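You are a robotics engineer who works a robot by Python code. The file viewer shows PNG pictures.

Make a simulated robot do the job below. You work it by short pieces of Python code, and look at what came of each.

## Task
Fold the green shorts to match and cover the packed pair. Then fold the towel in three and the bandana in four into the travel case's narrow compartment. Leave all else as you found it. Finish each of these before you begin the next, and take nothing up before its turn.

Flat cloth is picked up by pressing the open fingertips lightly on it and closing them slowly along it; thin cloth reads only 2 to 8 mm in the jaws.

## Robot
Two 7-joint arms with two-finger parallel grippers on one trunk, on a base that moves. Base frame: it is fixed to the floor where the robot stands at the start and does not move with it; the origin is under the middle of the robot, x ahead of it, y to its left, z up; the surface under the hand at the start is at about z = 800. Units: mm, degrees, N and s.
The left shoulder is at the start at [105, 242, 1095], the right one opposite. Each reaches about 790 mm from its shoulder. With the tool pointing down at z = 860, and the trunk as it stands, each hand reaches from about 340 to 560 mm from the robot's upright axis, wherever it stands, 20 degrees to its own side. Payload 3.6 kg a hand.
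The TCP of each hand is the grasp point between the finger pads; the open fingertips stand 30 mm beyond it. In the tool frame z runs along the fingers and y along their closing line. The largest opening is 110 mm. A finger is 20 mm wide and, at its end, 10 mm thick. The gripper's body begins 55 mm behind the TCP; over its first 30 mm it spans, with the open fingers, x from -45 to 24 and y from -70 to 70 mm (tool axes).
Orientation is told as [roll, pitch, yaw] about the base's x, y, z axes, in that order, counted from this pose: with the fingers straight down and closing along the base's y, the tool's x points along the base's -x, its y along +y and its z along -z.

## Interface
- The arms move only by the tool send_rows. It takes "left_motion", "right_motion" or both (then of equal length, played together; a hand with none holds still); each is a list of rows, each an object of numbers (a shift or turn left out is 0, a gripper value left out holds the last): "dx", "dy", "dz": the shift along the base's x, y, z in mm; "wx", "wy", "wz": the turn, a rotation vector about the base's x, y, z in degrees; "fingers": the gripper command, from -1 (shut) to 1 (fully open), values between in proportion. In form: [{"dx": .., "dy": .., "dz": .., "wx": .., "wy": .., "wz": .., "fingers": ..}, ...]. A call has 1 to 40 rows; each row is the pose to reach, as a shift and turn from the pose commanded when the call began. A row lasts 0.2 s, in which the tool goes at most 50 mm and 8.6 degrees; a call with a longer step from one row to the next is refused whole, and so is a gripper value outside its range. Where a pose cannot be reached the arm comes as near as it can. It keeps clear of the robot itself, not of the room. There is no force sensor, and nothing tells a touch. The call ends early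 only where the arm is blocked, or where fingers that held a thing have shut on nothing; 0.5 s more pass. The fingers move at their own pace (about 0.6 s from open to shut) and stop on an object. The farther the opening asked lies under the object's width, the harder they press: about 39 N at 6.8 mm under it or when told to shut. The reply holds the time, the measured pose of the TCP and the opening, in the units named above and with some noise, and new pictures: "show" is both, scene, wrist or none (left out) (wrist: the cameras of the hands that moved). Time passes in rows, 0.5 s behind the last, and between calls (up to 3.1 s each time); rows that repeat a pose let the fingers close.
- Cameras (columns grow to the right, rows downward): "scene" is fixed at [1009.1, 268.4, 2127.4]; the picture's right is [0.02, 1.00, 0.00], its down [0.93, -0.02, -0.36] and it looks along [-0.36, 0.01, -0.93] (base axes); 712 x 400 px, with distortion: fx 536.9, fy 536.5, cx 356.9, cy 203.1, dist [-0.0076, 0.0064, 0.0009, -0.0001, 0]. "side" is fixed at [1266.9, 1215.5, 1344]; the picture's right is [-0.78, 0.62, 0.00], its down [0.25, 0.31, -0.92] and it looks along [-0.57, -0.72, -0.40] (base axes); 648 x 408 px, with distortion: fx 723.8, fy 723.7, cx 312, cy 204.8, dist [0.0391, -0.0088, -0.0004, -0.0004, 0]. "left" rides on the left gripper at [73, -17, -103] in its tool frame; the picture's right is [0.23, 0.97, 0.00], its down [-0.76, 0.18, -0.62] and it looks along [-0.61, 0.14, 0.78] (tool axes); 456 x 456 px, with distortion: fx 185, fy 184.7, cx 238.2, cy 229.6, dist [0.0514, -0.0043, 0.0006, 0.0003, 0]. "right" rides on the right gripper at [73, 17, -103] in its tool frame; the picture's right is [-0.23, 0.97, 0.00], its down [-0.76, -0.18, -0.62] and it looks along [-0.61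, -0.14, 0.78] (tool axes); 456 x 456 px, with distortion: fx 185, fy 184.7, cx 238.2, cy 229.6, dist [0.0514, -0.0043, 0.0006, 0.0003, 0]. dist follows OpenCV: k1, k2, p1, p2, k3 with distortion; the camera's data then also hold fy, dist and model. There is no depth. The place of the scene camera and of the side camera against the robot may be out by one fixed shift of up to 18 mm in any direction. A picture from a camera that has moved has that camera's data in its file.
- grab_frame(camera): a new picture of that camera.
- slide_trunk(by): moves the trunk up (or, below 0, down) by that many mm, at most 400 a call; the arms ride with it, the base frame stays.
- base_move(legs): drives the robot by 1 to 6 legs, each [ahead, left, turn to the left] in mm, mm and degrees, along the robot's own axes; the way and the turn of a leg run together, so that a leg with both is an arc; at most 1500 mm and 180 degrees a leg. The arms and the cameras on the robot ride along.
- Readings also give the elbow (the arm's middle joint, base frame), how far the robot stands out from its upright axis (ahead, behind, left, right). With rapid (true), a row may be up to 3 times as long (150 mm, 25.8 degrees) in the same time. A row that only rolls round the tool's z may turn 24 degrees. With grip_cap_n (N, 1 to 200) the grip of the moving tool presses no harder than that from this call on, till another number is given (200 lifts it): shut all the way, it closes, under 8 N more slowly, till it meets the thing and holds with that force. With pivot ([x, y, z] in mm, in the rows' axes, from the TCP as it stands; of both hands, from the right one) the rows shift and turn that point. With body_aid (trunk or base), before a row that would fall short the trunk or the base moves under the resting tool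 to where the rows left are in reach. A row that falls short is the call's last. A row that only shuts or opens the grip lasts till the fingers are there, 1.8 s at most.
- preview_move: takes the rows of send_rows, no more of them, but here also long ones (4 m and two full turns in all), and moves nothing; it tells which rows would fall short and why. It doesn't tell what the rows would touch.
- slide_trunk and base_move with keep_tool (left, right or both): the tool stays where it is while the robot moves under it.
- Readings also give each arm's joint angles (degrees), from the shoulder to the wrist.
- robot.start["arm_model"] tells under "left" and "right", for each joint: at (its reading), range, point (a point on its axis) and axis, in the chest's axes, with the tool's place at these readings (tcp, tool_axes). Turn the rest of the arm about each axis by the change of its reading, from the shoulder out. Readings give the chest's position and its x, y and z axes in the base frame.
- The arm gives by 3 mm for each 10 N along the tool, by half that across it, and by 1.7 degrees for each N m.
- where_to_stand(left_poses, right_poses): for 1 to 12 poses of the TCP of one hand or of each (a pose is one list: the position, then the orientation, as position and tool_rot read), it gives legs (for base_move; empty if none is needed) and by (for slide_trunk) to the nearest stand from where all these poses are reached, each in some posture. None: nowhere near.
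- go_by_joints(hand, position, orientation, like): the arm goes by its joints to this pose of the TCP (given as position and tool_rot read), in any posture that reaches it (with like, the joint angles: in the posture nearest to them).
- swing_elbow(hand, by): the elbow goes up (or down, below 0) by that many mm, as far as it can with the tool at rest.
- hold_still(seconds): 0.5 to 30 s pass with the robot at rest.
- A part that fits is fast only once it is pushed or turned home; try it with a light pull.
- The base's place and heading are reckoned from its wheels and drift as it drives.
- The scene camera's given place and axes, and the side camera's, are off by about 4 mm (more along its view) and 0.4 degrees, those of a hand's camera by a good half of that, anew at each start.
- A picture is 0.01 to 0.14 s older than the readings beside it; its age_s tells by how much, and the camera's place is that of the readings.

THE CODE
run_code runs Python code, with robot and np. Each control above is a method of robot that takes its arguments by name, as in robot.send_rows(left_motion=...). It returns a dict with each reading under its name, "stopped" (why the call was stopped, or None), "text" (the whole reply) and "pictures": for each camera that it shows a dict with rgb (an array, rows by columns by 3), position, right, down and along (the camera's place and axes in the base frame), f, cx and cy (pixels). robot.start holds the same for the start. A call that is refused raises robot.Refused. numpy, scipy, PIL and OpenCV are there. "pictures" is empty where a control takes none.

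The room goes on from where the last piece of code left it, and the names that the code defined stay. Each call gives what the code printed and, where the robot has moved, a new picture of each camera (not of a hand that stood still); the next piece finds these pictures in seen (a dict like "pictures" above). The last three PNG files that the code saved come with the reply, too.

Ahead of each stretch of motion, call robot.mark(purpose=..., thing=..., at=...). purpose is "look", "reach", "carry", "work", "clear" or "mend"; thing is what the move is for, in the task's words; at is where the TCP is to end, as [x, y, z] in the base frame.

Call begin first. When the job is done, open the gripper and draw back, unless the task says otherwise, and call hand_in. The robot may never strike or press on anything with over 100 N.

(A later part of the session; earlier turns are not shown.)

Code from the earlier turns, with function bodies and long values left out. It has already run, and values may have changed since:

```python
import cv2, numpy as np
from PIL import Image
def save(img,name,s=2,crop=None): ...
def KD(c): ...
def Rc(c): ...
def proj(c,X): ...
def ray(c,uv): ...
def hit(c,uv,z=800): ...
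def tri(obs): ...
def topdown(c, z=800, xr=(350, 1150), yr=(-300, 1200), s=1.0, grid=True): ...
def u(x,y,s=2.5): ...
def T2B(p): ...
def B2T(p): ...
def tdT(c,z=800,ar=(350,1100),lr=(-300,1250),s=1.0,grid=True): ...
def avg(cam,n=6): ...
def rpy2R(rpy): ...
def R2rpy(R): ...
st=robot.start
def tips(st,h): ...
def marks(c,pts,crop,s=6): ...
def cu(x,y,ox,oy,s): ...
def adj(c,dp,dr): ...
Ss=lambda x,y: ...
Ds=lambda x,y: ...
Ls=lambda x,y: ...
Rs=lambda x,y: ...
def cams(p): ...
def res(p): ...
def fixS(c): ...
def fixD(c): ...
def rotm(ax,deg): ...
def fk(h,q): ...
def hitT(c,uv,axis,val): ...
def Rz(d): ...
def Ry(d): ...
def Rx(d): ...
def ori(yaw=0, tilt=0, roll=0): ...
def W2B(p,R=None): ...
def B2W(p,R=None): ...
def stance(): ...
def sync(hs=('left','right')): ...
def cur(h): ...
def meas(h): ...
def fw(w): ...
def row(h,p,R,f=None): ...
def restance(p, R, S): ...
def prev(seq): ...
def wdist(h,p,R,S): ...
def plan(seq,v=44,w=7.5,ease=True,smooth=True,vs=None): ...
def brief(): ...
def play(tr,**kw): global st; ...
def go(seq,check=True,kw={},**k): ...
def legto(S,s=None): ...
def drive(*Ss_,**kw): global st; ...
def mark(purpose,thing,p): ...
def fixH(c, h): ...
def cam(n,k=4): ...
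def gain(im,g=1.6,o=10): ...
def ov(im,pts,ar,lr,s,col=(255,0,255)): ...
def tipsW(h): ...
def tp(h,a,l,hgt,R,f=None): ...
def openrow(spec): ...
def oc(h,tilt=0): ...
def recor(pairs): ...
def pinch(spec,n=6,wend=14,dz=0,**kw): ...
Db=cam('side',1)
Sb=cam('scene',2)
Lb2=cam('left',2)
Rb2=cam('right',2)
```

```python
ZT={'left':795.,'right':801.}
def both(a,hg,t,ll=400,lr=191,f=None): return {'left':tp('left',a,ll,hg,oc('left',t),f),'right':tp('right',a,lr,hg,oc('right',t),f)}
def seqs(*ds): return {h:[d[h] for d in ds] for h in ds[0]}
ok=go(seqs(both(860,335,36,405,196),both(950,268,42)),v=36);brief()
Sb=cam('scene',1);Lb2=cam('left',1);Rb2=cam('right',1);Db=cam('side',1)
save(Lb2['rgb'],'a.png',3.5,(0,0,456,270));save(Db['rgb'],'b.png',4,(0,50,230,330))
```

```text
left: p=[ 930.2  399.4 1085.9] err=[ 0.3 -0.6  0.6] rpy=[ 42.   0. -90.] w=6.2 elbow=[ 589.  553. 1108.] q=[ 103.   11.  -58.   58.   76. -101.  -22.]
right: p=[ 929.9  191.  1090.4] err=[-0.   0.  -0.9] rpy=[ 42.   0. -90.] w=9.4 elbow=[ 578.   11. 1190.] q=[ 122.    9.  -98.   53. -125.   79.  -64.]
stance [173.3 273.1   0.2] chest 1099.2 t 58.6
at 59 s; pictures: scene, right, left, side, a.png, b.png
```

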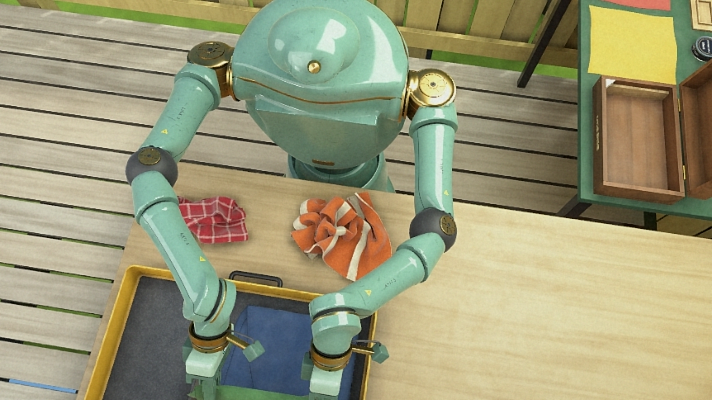

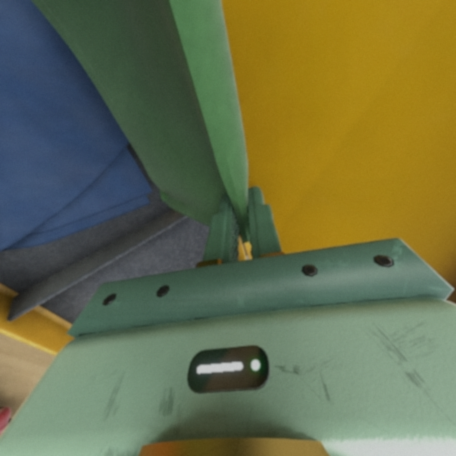

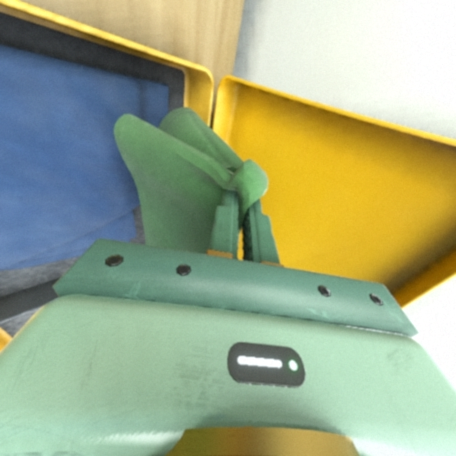

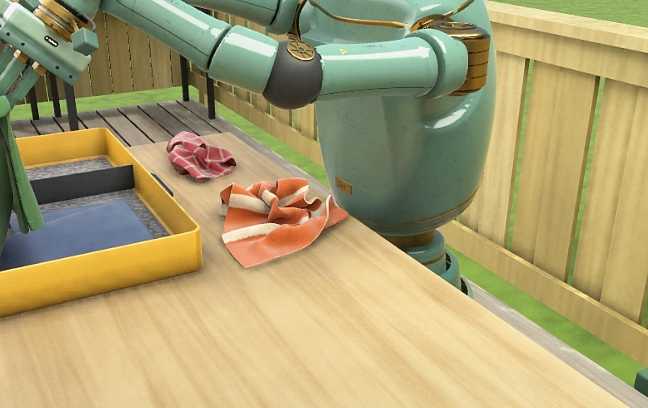

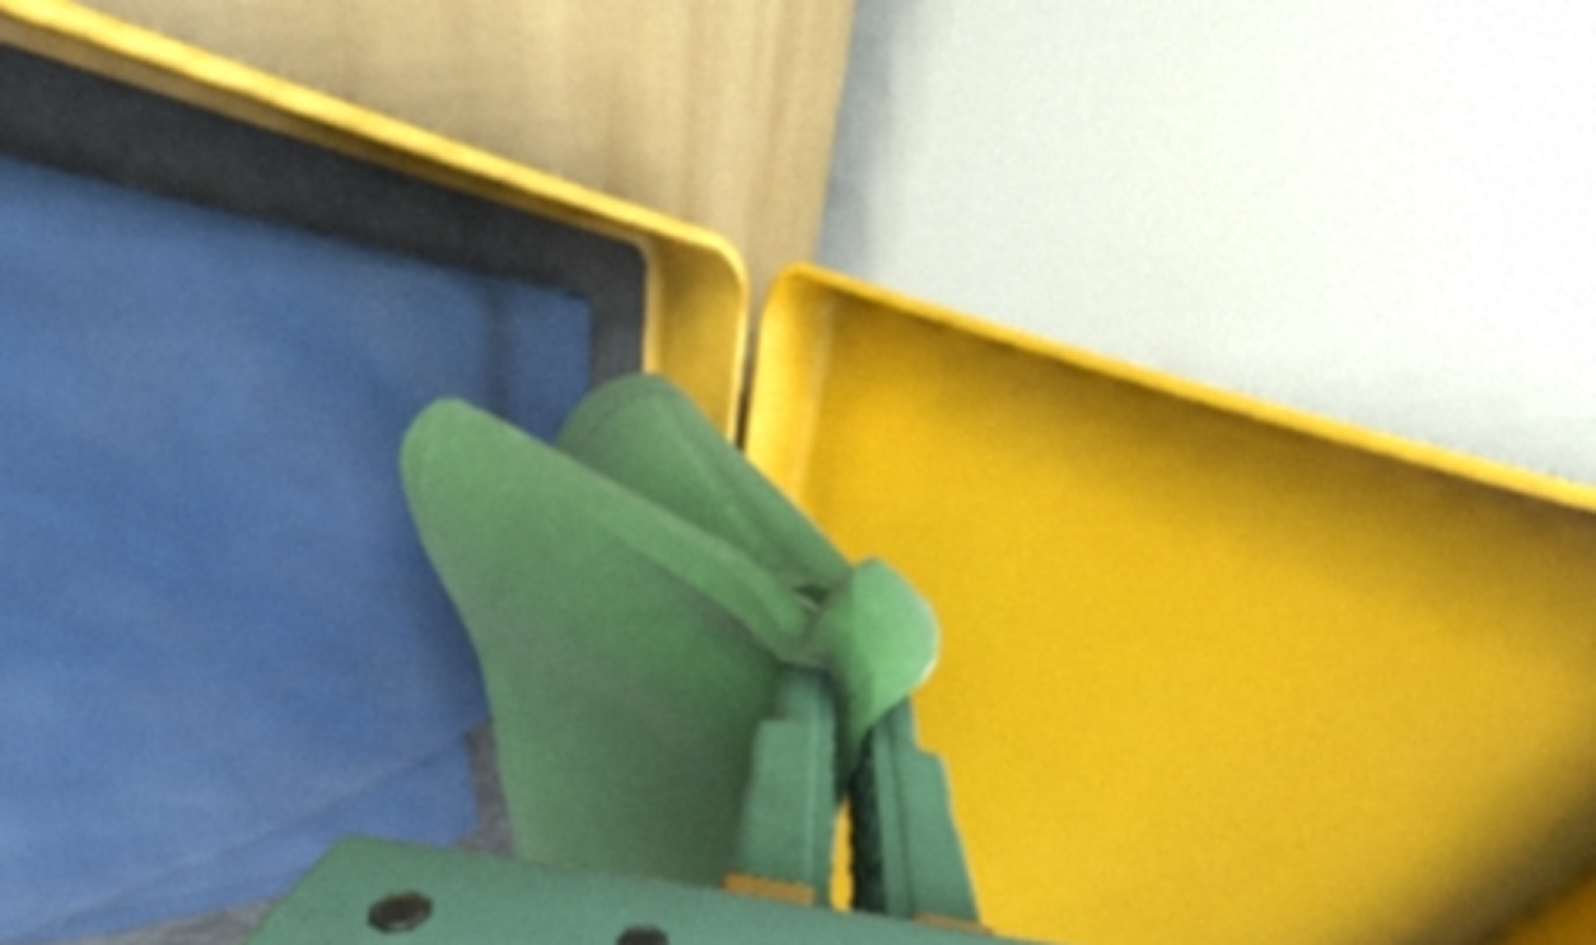

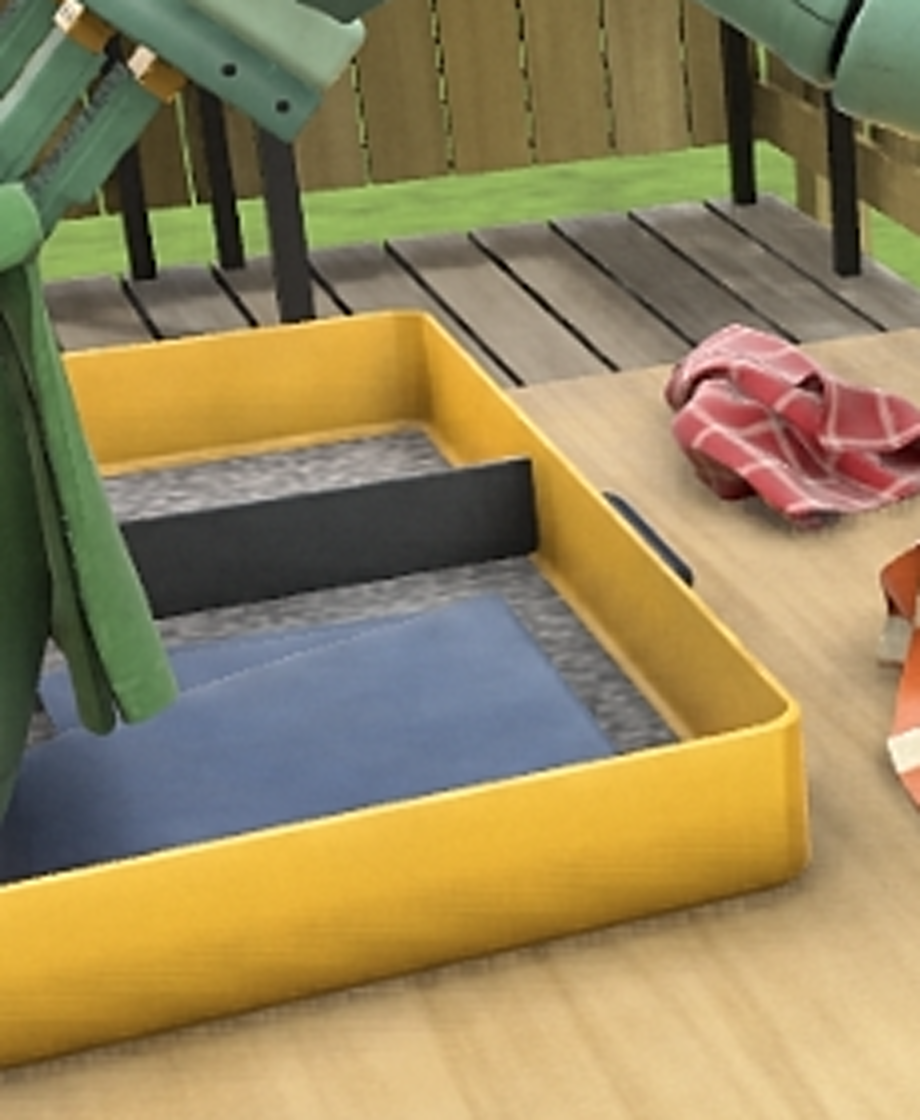

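```python
ok=go(seqs(both(950,232,42),both(960,188,44)),v=25);brief()
Lb2=cam('left',1);Rb2=cam('right',1);Db=cam('side',1)
save(Lb2['rgb'],'a.png',3.5,(0,0,456,270));save(Db['rgb'],'b.png',4,(0,50,230,330));save(gain(Rb2['rgb']),'c.png',3.5,(0,0,456,290))
```

```text
left: p=[ 938.9  399.4 1003.9] err=[-0.2 -0.6 -0.7] rpy=[ 44.   0. -90.] w=6.2 elbow=[ 586.  567. 1058.] q=[ 94.  14. -60.  63.  66. -90. -22.]
right: p=[ 938.5  191.1 1010.1] err=[-0.7  0.1 -0.5] rpy=[ 44.   0. -90.] w=9.4 elbow=[ 587.    1. 1148.] q=[ 115.   11. -100.   59. -132.   71.  -53.]
stance [173.4 273.2   0.2] chest 1099.2 t 61.6
at 62 s; pictures: scene, right, left, side, a.png, b.png, c.png
```

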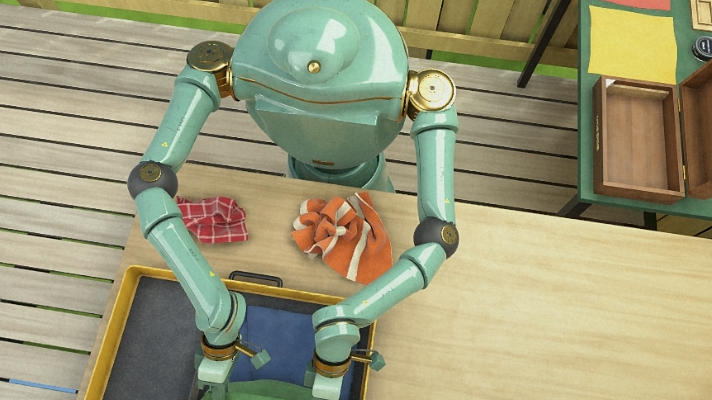

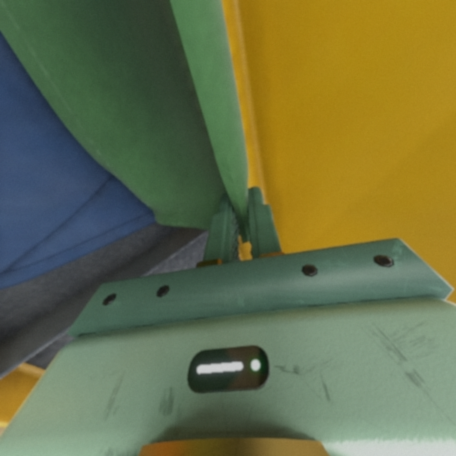

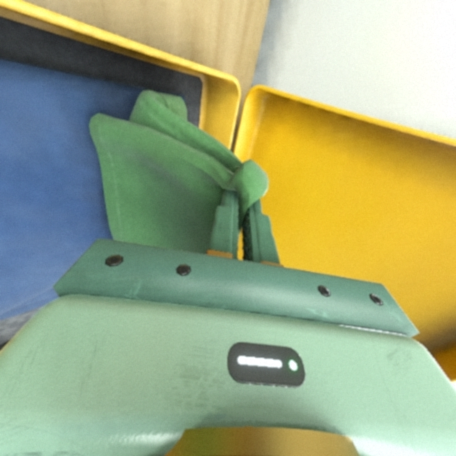

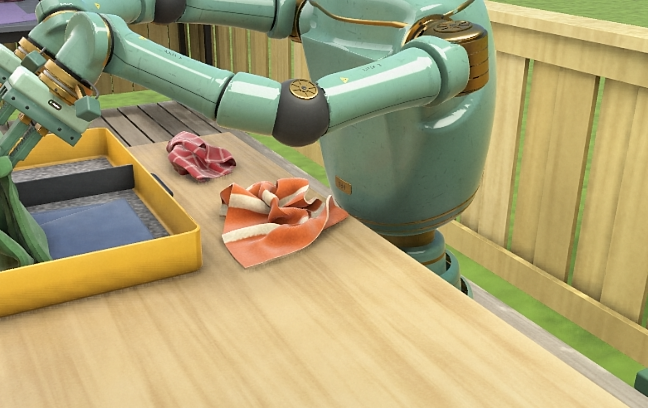

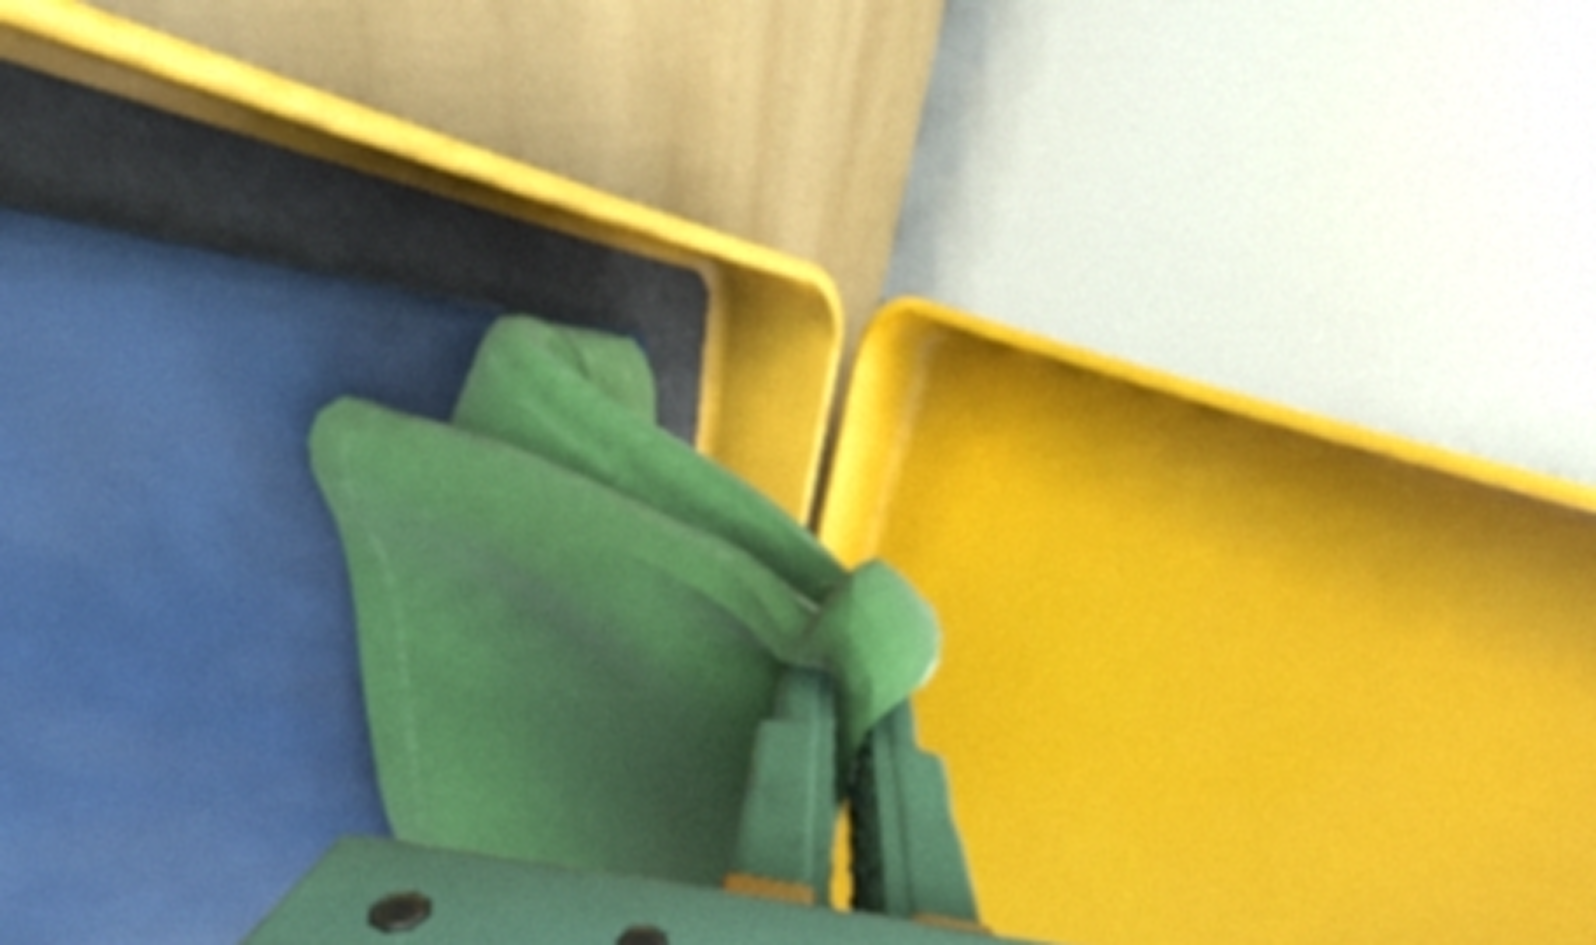

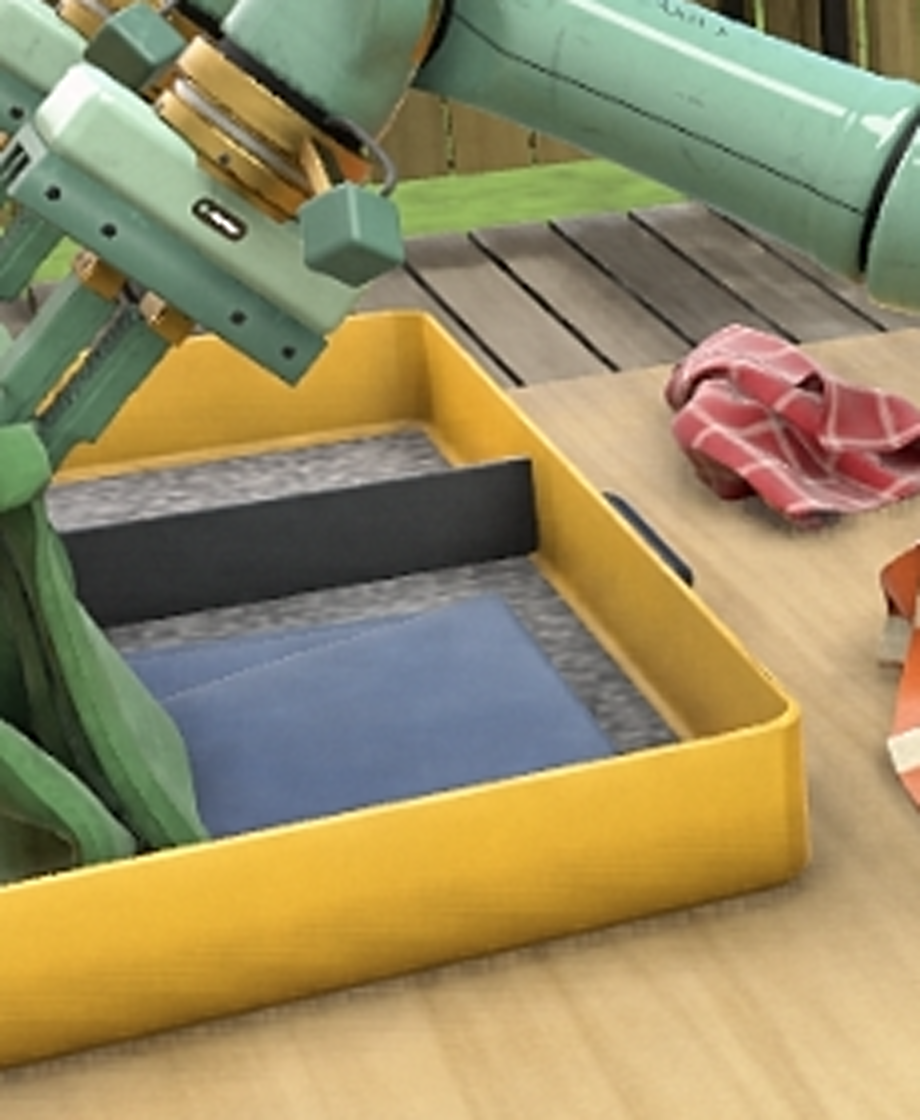

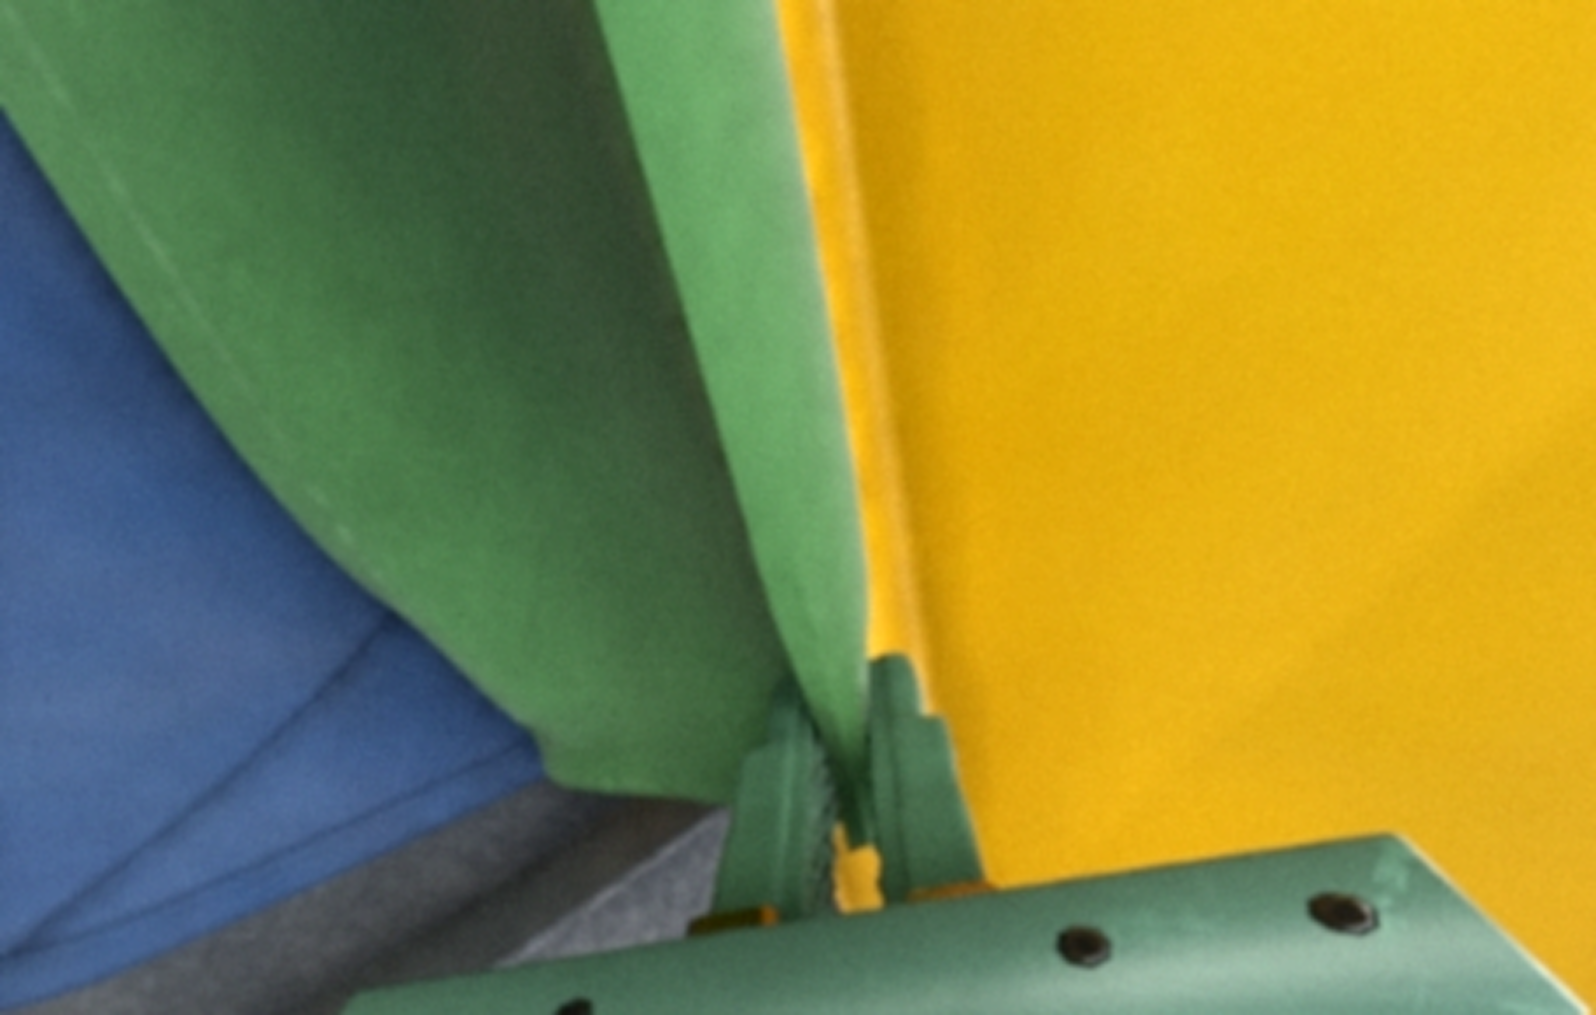

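```python
Sb=cam('scene',2)
for z in (815,830,845):
    print(z,'L',hitT(Lb2,[cu(x,y,0,0,3.5) for x,y in ((315,440),(360,620),(395,830),(640,340),(520,318))],2,z-4).round().tolist())
    print(z,'R',hitT(Rb2,[cu(x,y,0,0,3.5) for x,y in ((10,120),(340,570),(530,730),(555,780))],2,z+2).round().tolist())
save(Sb['rgb'],'a.png',7,(190,320,400,400))
print(B2T(tri([(Lb2,cu(345,400,0,0,3.5)),(Db,cu(208,838,0,50,4))])[0]))
```

```text
815 L [[908.0, 401.0, 811.0], [908.0, 345.0, 811.0], [903.0, 248.0, 811.0], [1012.0, 439.0, 811.0], [970.0, 439.0, 811.0]]
815 R [[906.0, 327.0, 817.0], [905.0, 227.0, 817.0], [928.0, 150.0, 817.0], [926.0, 125.0, 817.0]]
830 L [[905.0, 405.0, 826.0], [905.0, 352.0, 826.0], [900.0, 262.0, 826.0], [1003.0, 441.0, 826.0], [963.0, 441.0, 826.0]]
830 R [[904.0, 323.0, 832.0], [904.0, 229.0, 832.0], [926.0, 156.0, 832.0], [923.0, 133.0, 832.0]]
845 L [[902.0, 409.0, 841.0], [902.0, 360.0, 841.0], [897.0, 275.0, 841.0], [994.0, 443.0, 841.0], [957.0, 443.0, 841.0]]
845 R [[903.0, 320.0, 847.0], [902.0, 231.0, 847.0], [923.0, 162.0, 847.0], [921.0, 140.0, 847.0]]
[913.11455614 418.87260278 846.        ]
at 62 s; pictures: a.png
```

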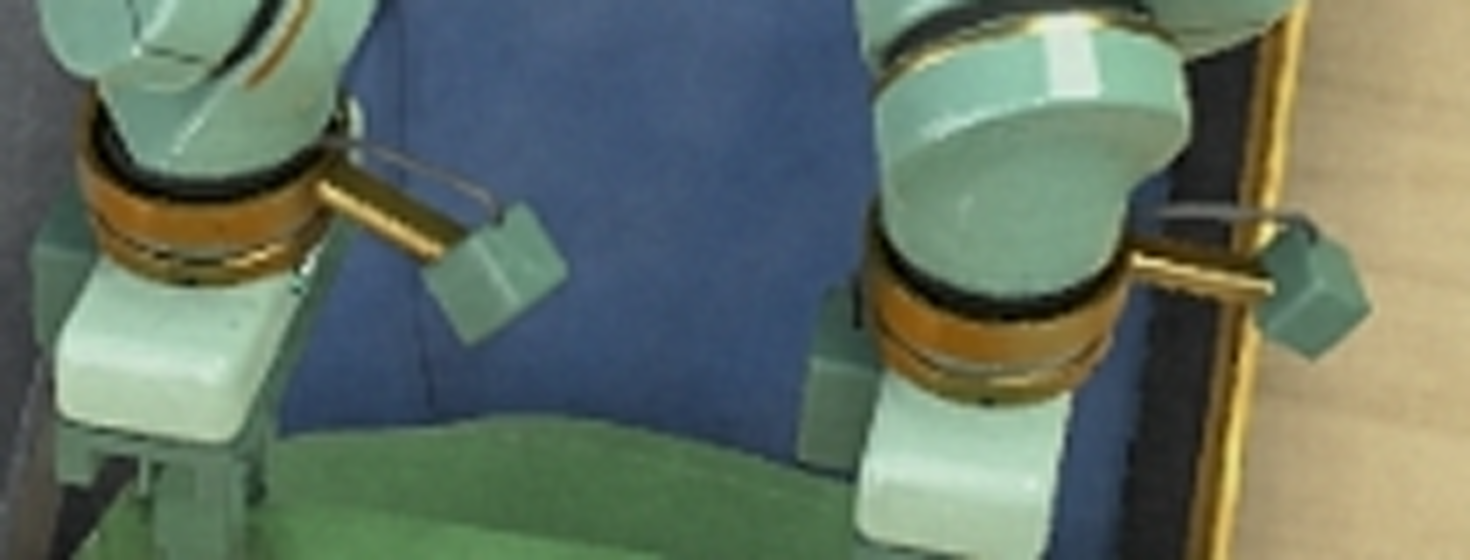

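```python
mark('mend','green shorts, onto the packed pair',[955,400,1000])
ok=go(seqs(both(962,250,46),both(985,275,50),both(1003,262,53),both(1000,230,53),both(982,192,50)),v=26);brief()
Lb2=cam('left',1);Rb2=cam('right',1);Db=cam('side',1)
save(Lb2['rgb'],'a.png',3.5,(0,0,456,270));save(Db['rgb'],'b.png',4,(0,50,230,330));save(gain(Rb2['rgb']),'c.png',3.5,(0,0,456,290))
```

```text
left: p=[ 959.1  399.3 1006.1] err=[ 0.1 -0.7 -0.2] rpy=[ 50.   0. -90.] w=6.2 elbow=[ 586.  564. 1057.] q=[ 94.  14. -62.  61.  59. -81. -24.]
right: p=[ 958.9  191.1 1011.5] err=[-0.2  0.1 -0.8] rpy=[ 50.  -0. -90.] w=9.3 elbow=[ 589.    7. 1141.] q=[ 113.   10. -101.   56. -136.   65.  -49.]
stance [173.4 273.2   0.2] chest 1099.6 t 64.4
at 65 s; pictures: scene, right, left, side, a.png, b.png, c.png
```

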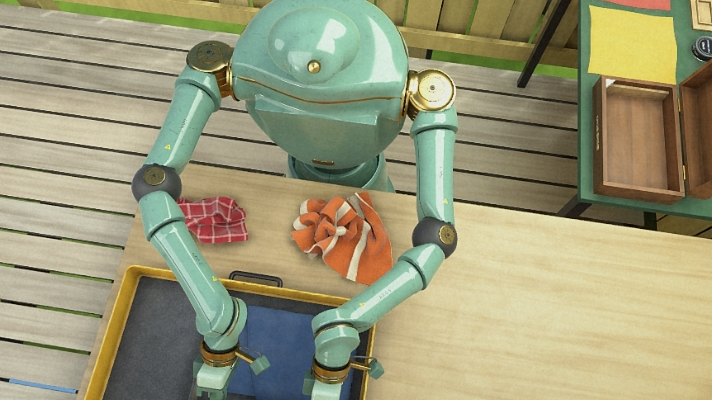

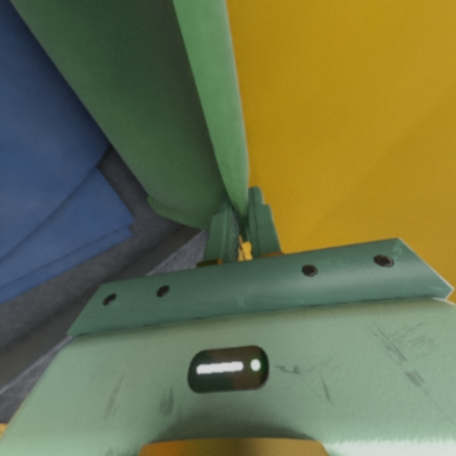

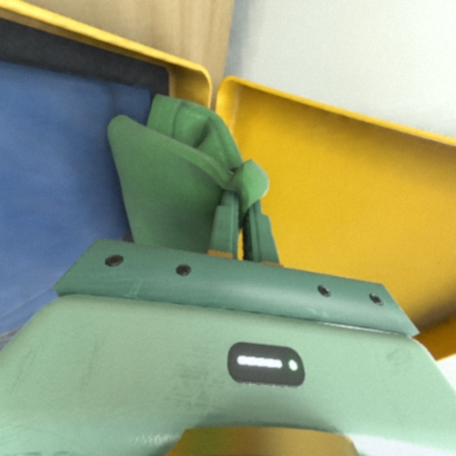

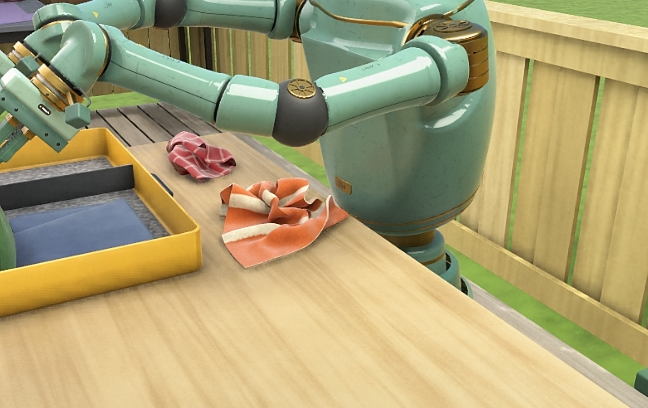

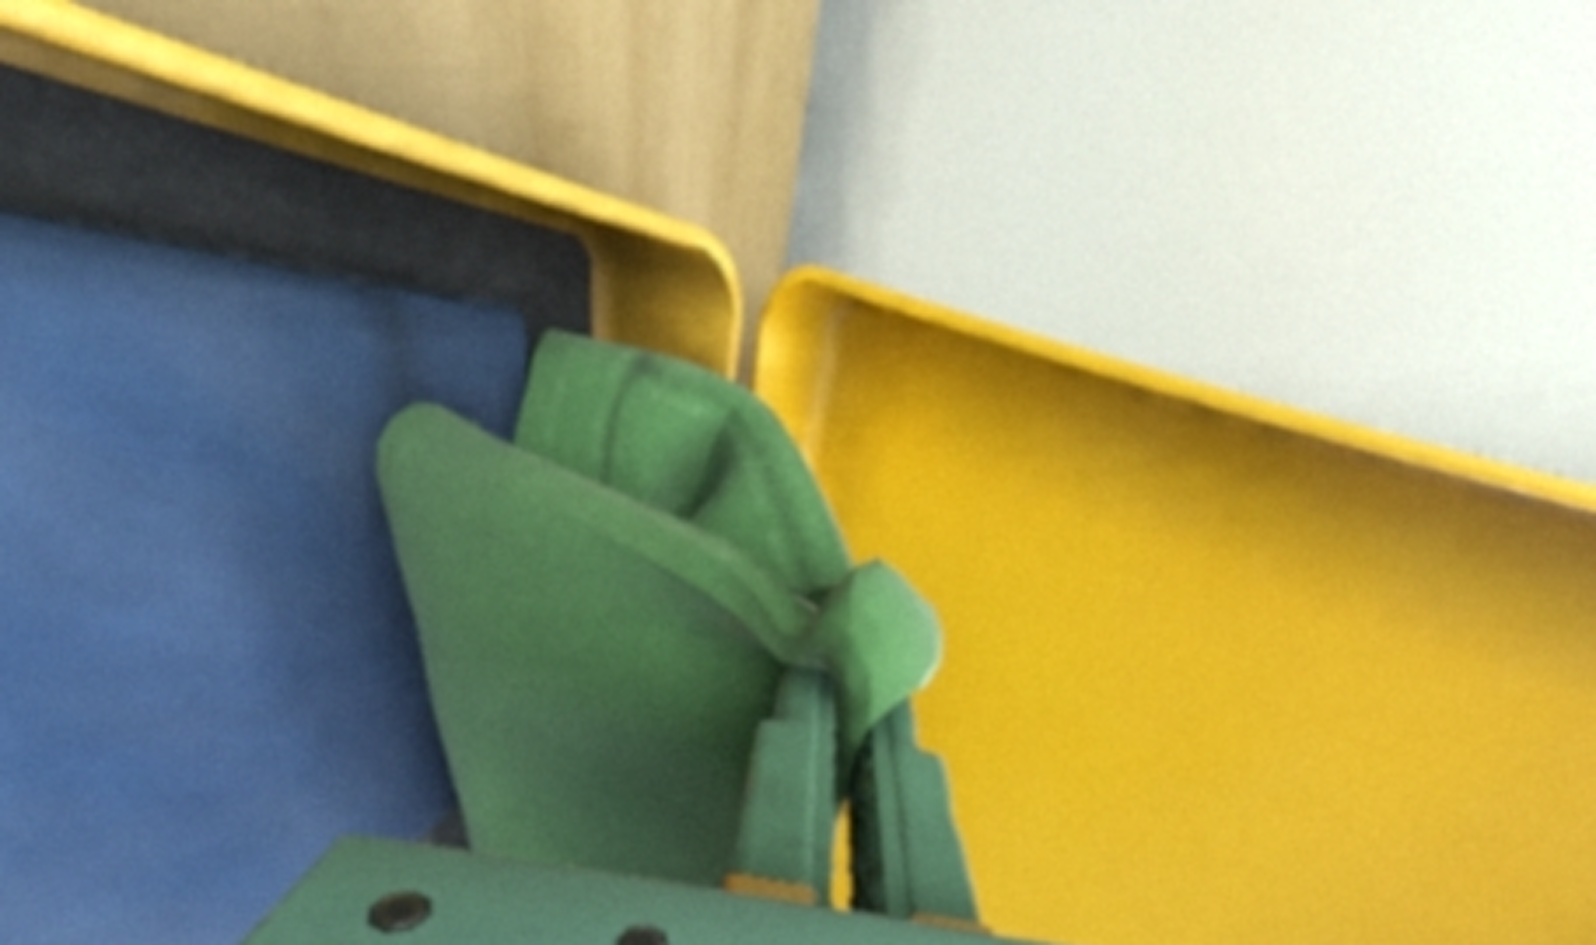

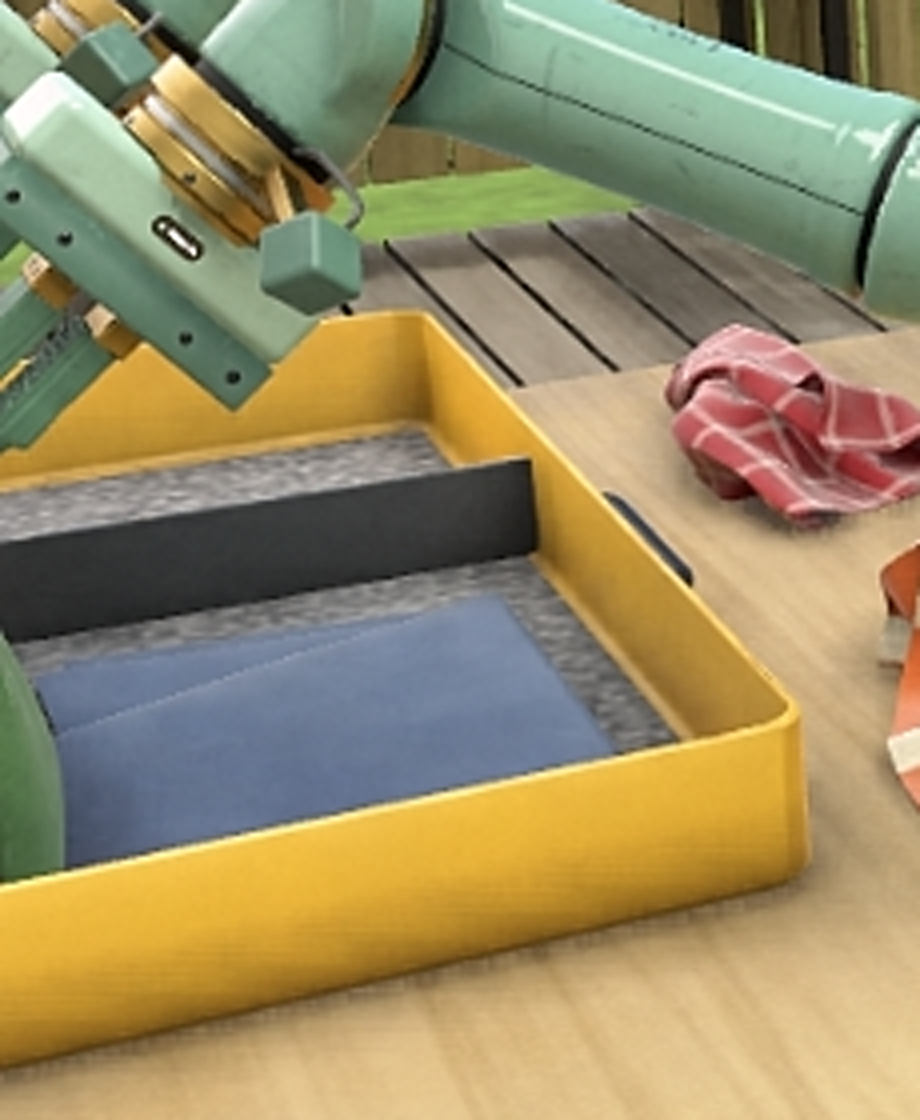

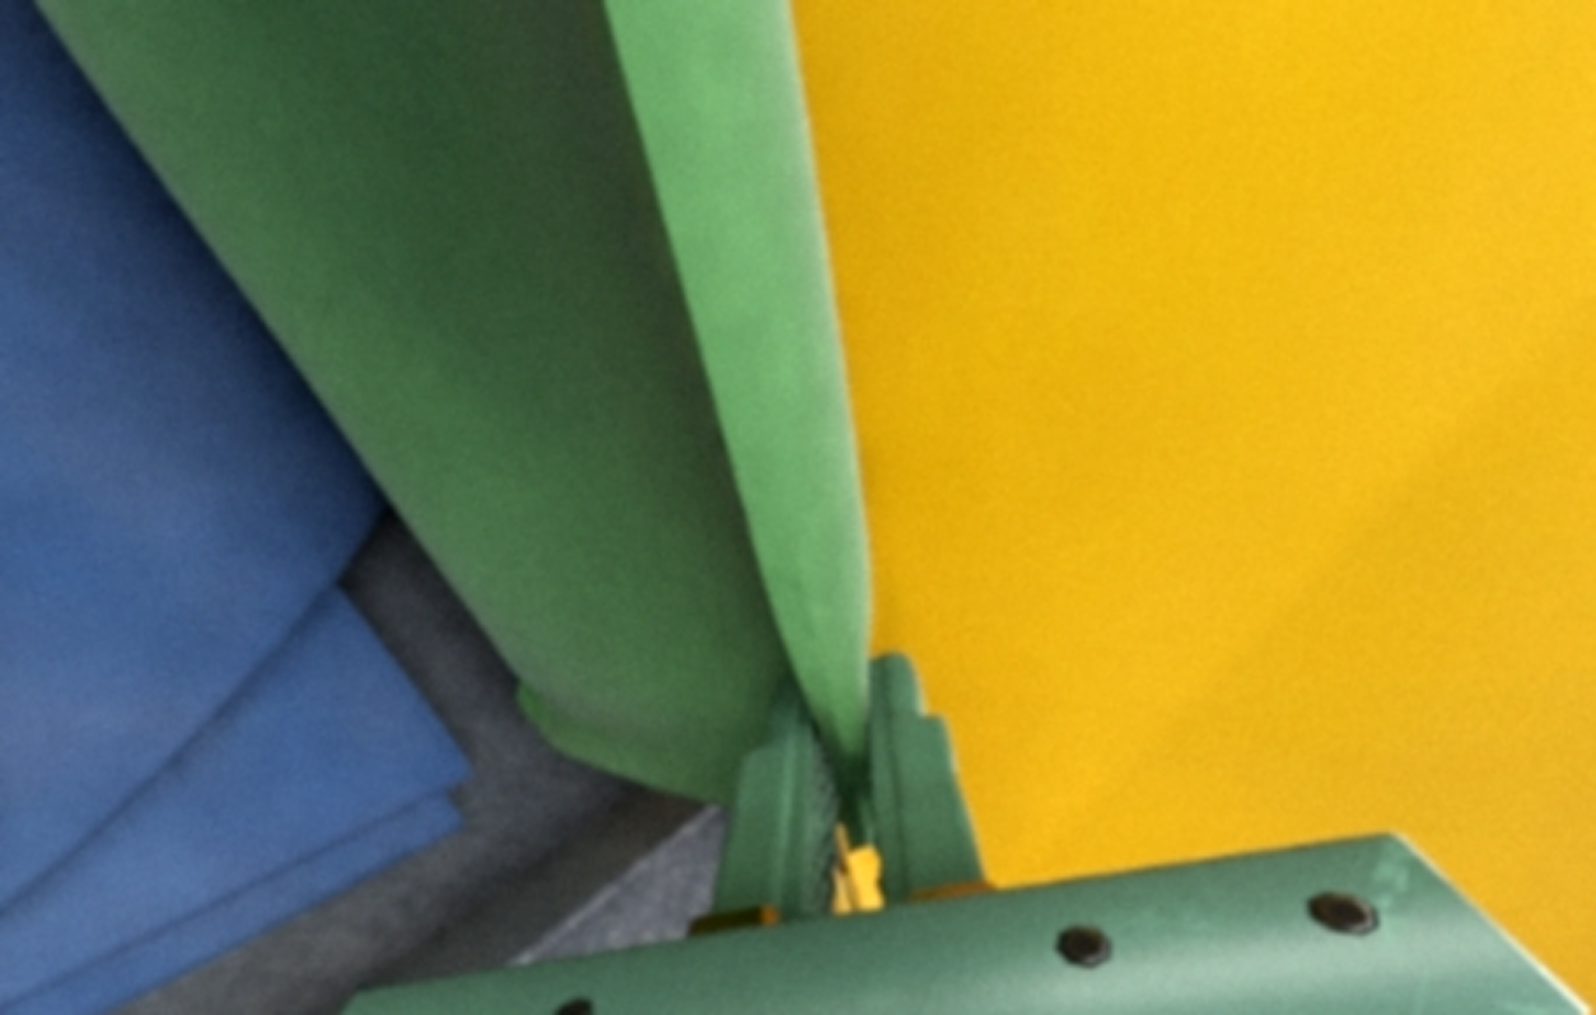

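```python
mark('carry','green shorts, onto the packed pair',[765,400,865])
ok=go(seqs(both(938,186,47),both(892,166,42),both(842,122,36),both(800,70,30),both(782,46,27)),v=32);brief()
Lb2=cam('left',2);Rb2=cam('right',2);Db=cam('side',2);Sb=cam('scene',2)
save(Lb2['rgb'],'a.png',3.5,(0,0,456,270));save(Db['rgb'],'b.png',4,(0,50,230,330));Image.fromarray(tdT(Sb,z=825,ar=(650,1020),lr=(50,520),s=3)).save('c.png')
```

```text
left: p=[768.4 399.4 867.9] err=[ 0.  -0.6  0.2] rpy=[ 27.   0. -90.] w=6.2 elbow=[539. 645. 980.] q=[  78.   29.  -67.  102.   81. -112.    9.]
right: p=[767.4 191.2 872.9] err=[-0.9  0.2 -0.8] rpy=[ 27.   0. -90.] w=9.4 elbow=[ 575.  -69. 1116.] q=[ 109.   24. -107.   99. -138.   82.  -31.]
stance [173.4 273.2   0.2] chest 1099.6 t 67.0
at 67 s; pictures: scene, right, left, side, a.png, b.png, c.png
```

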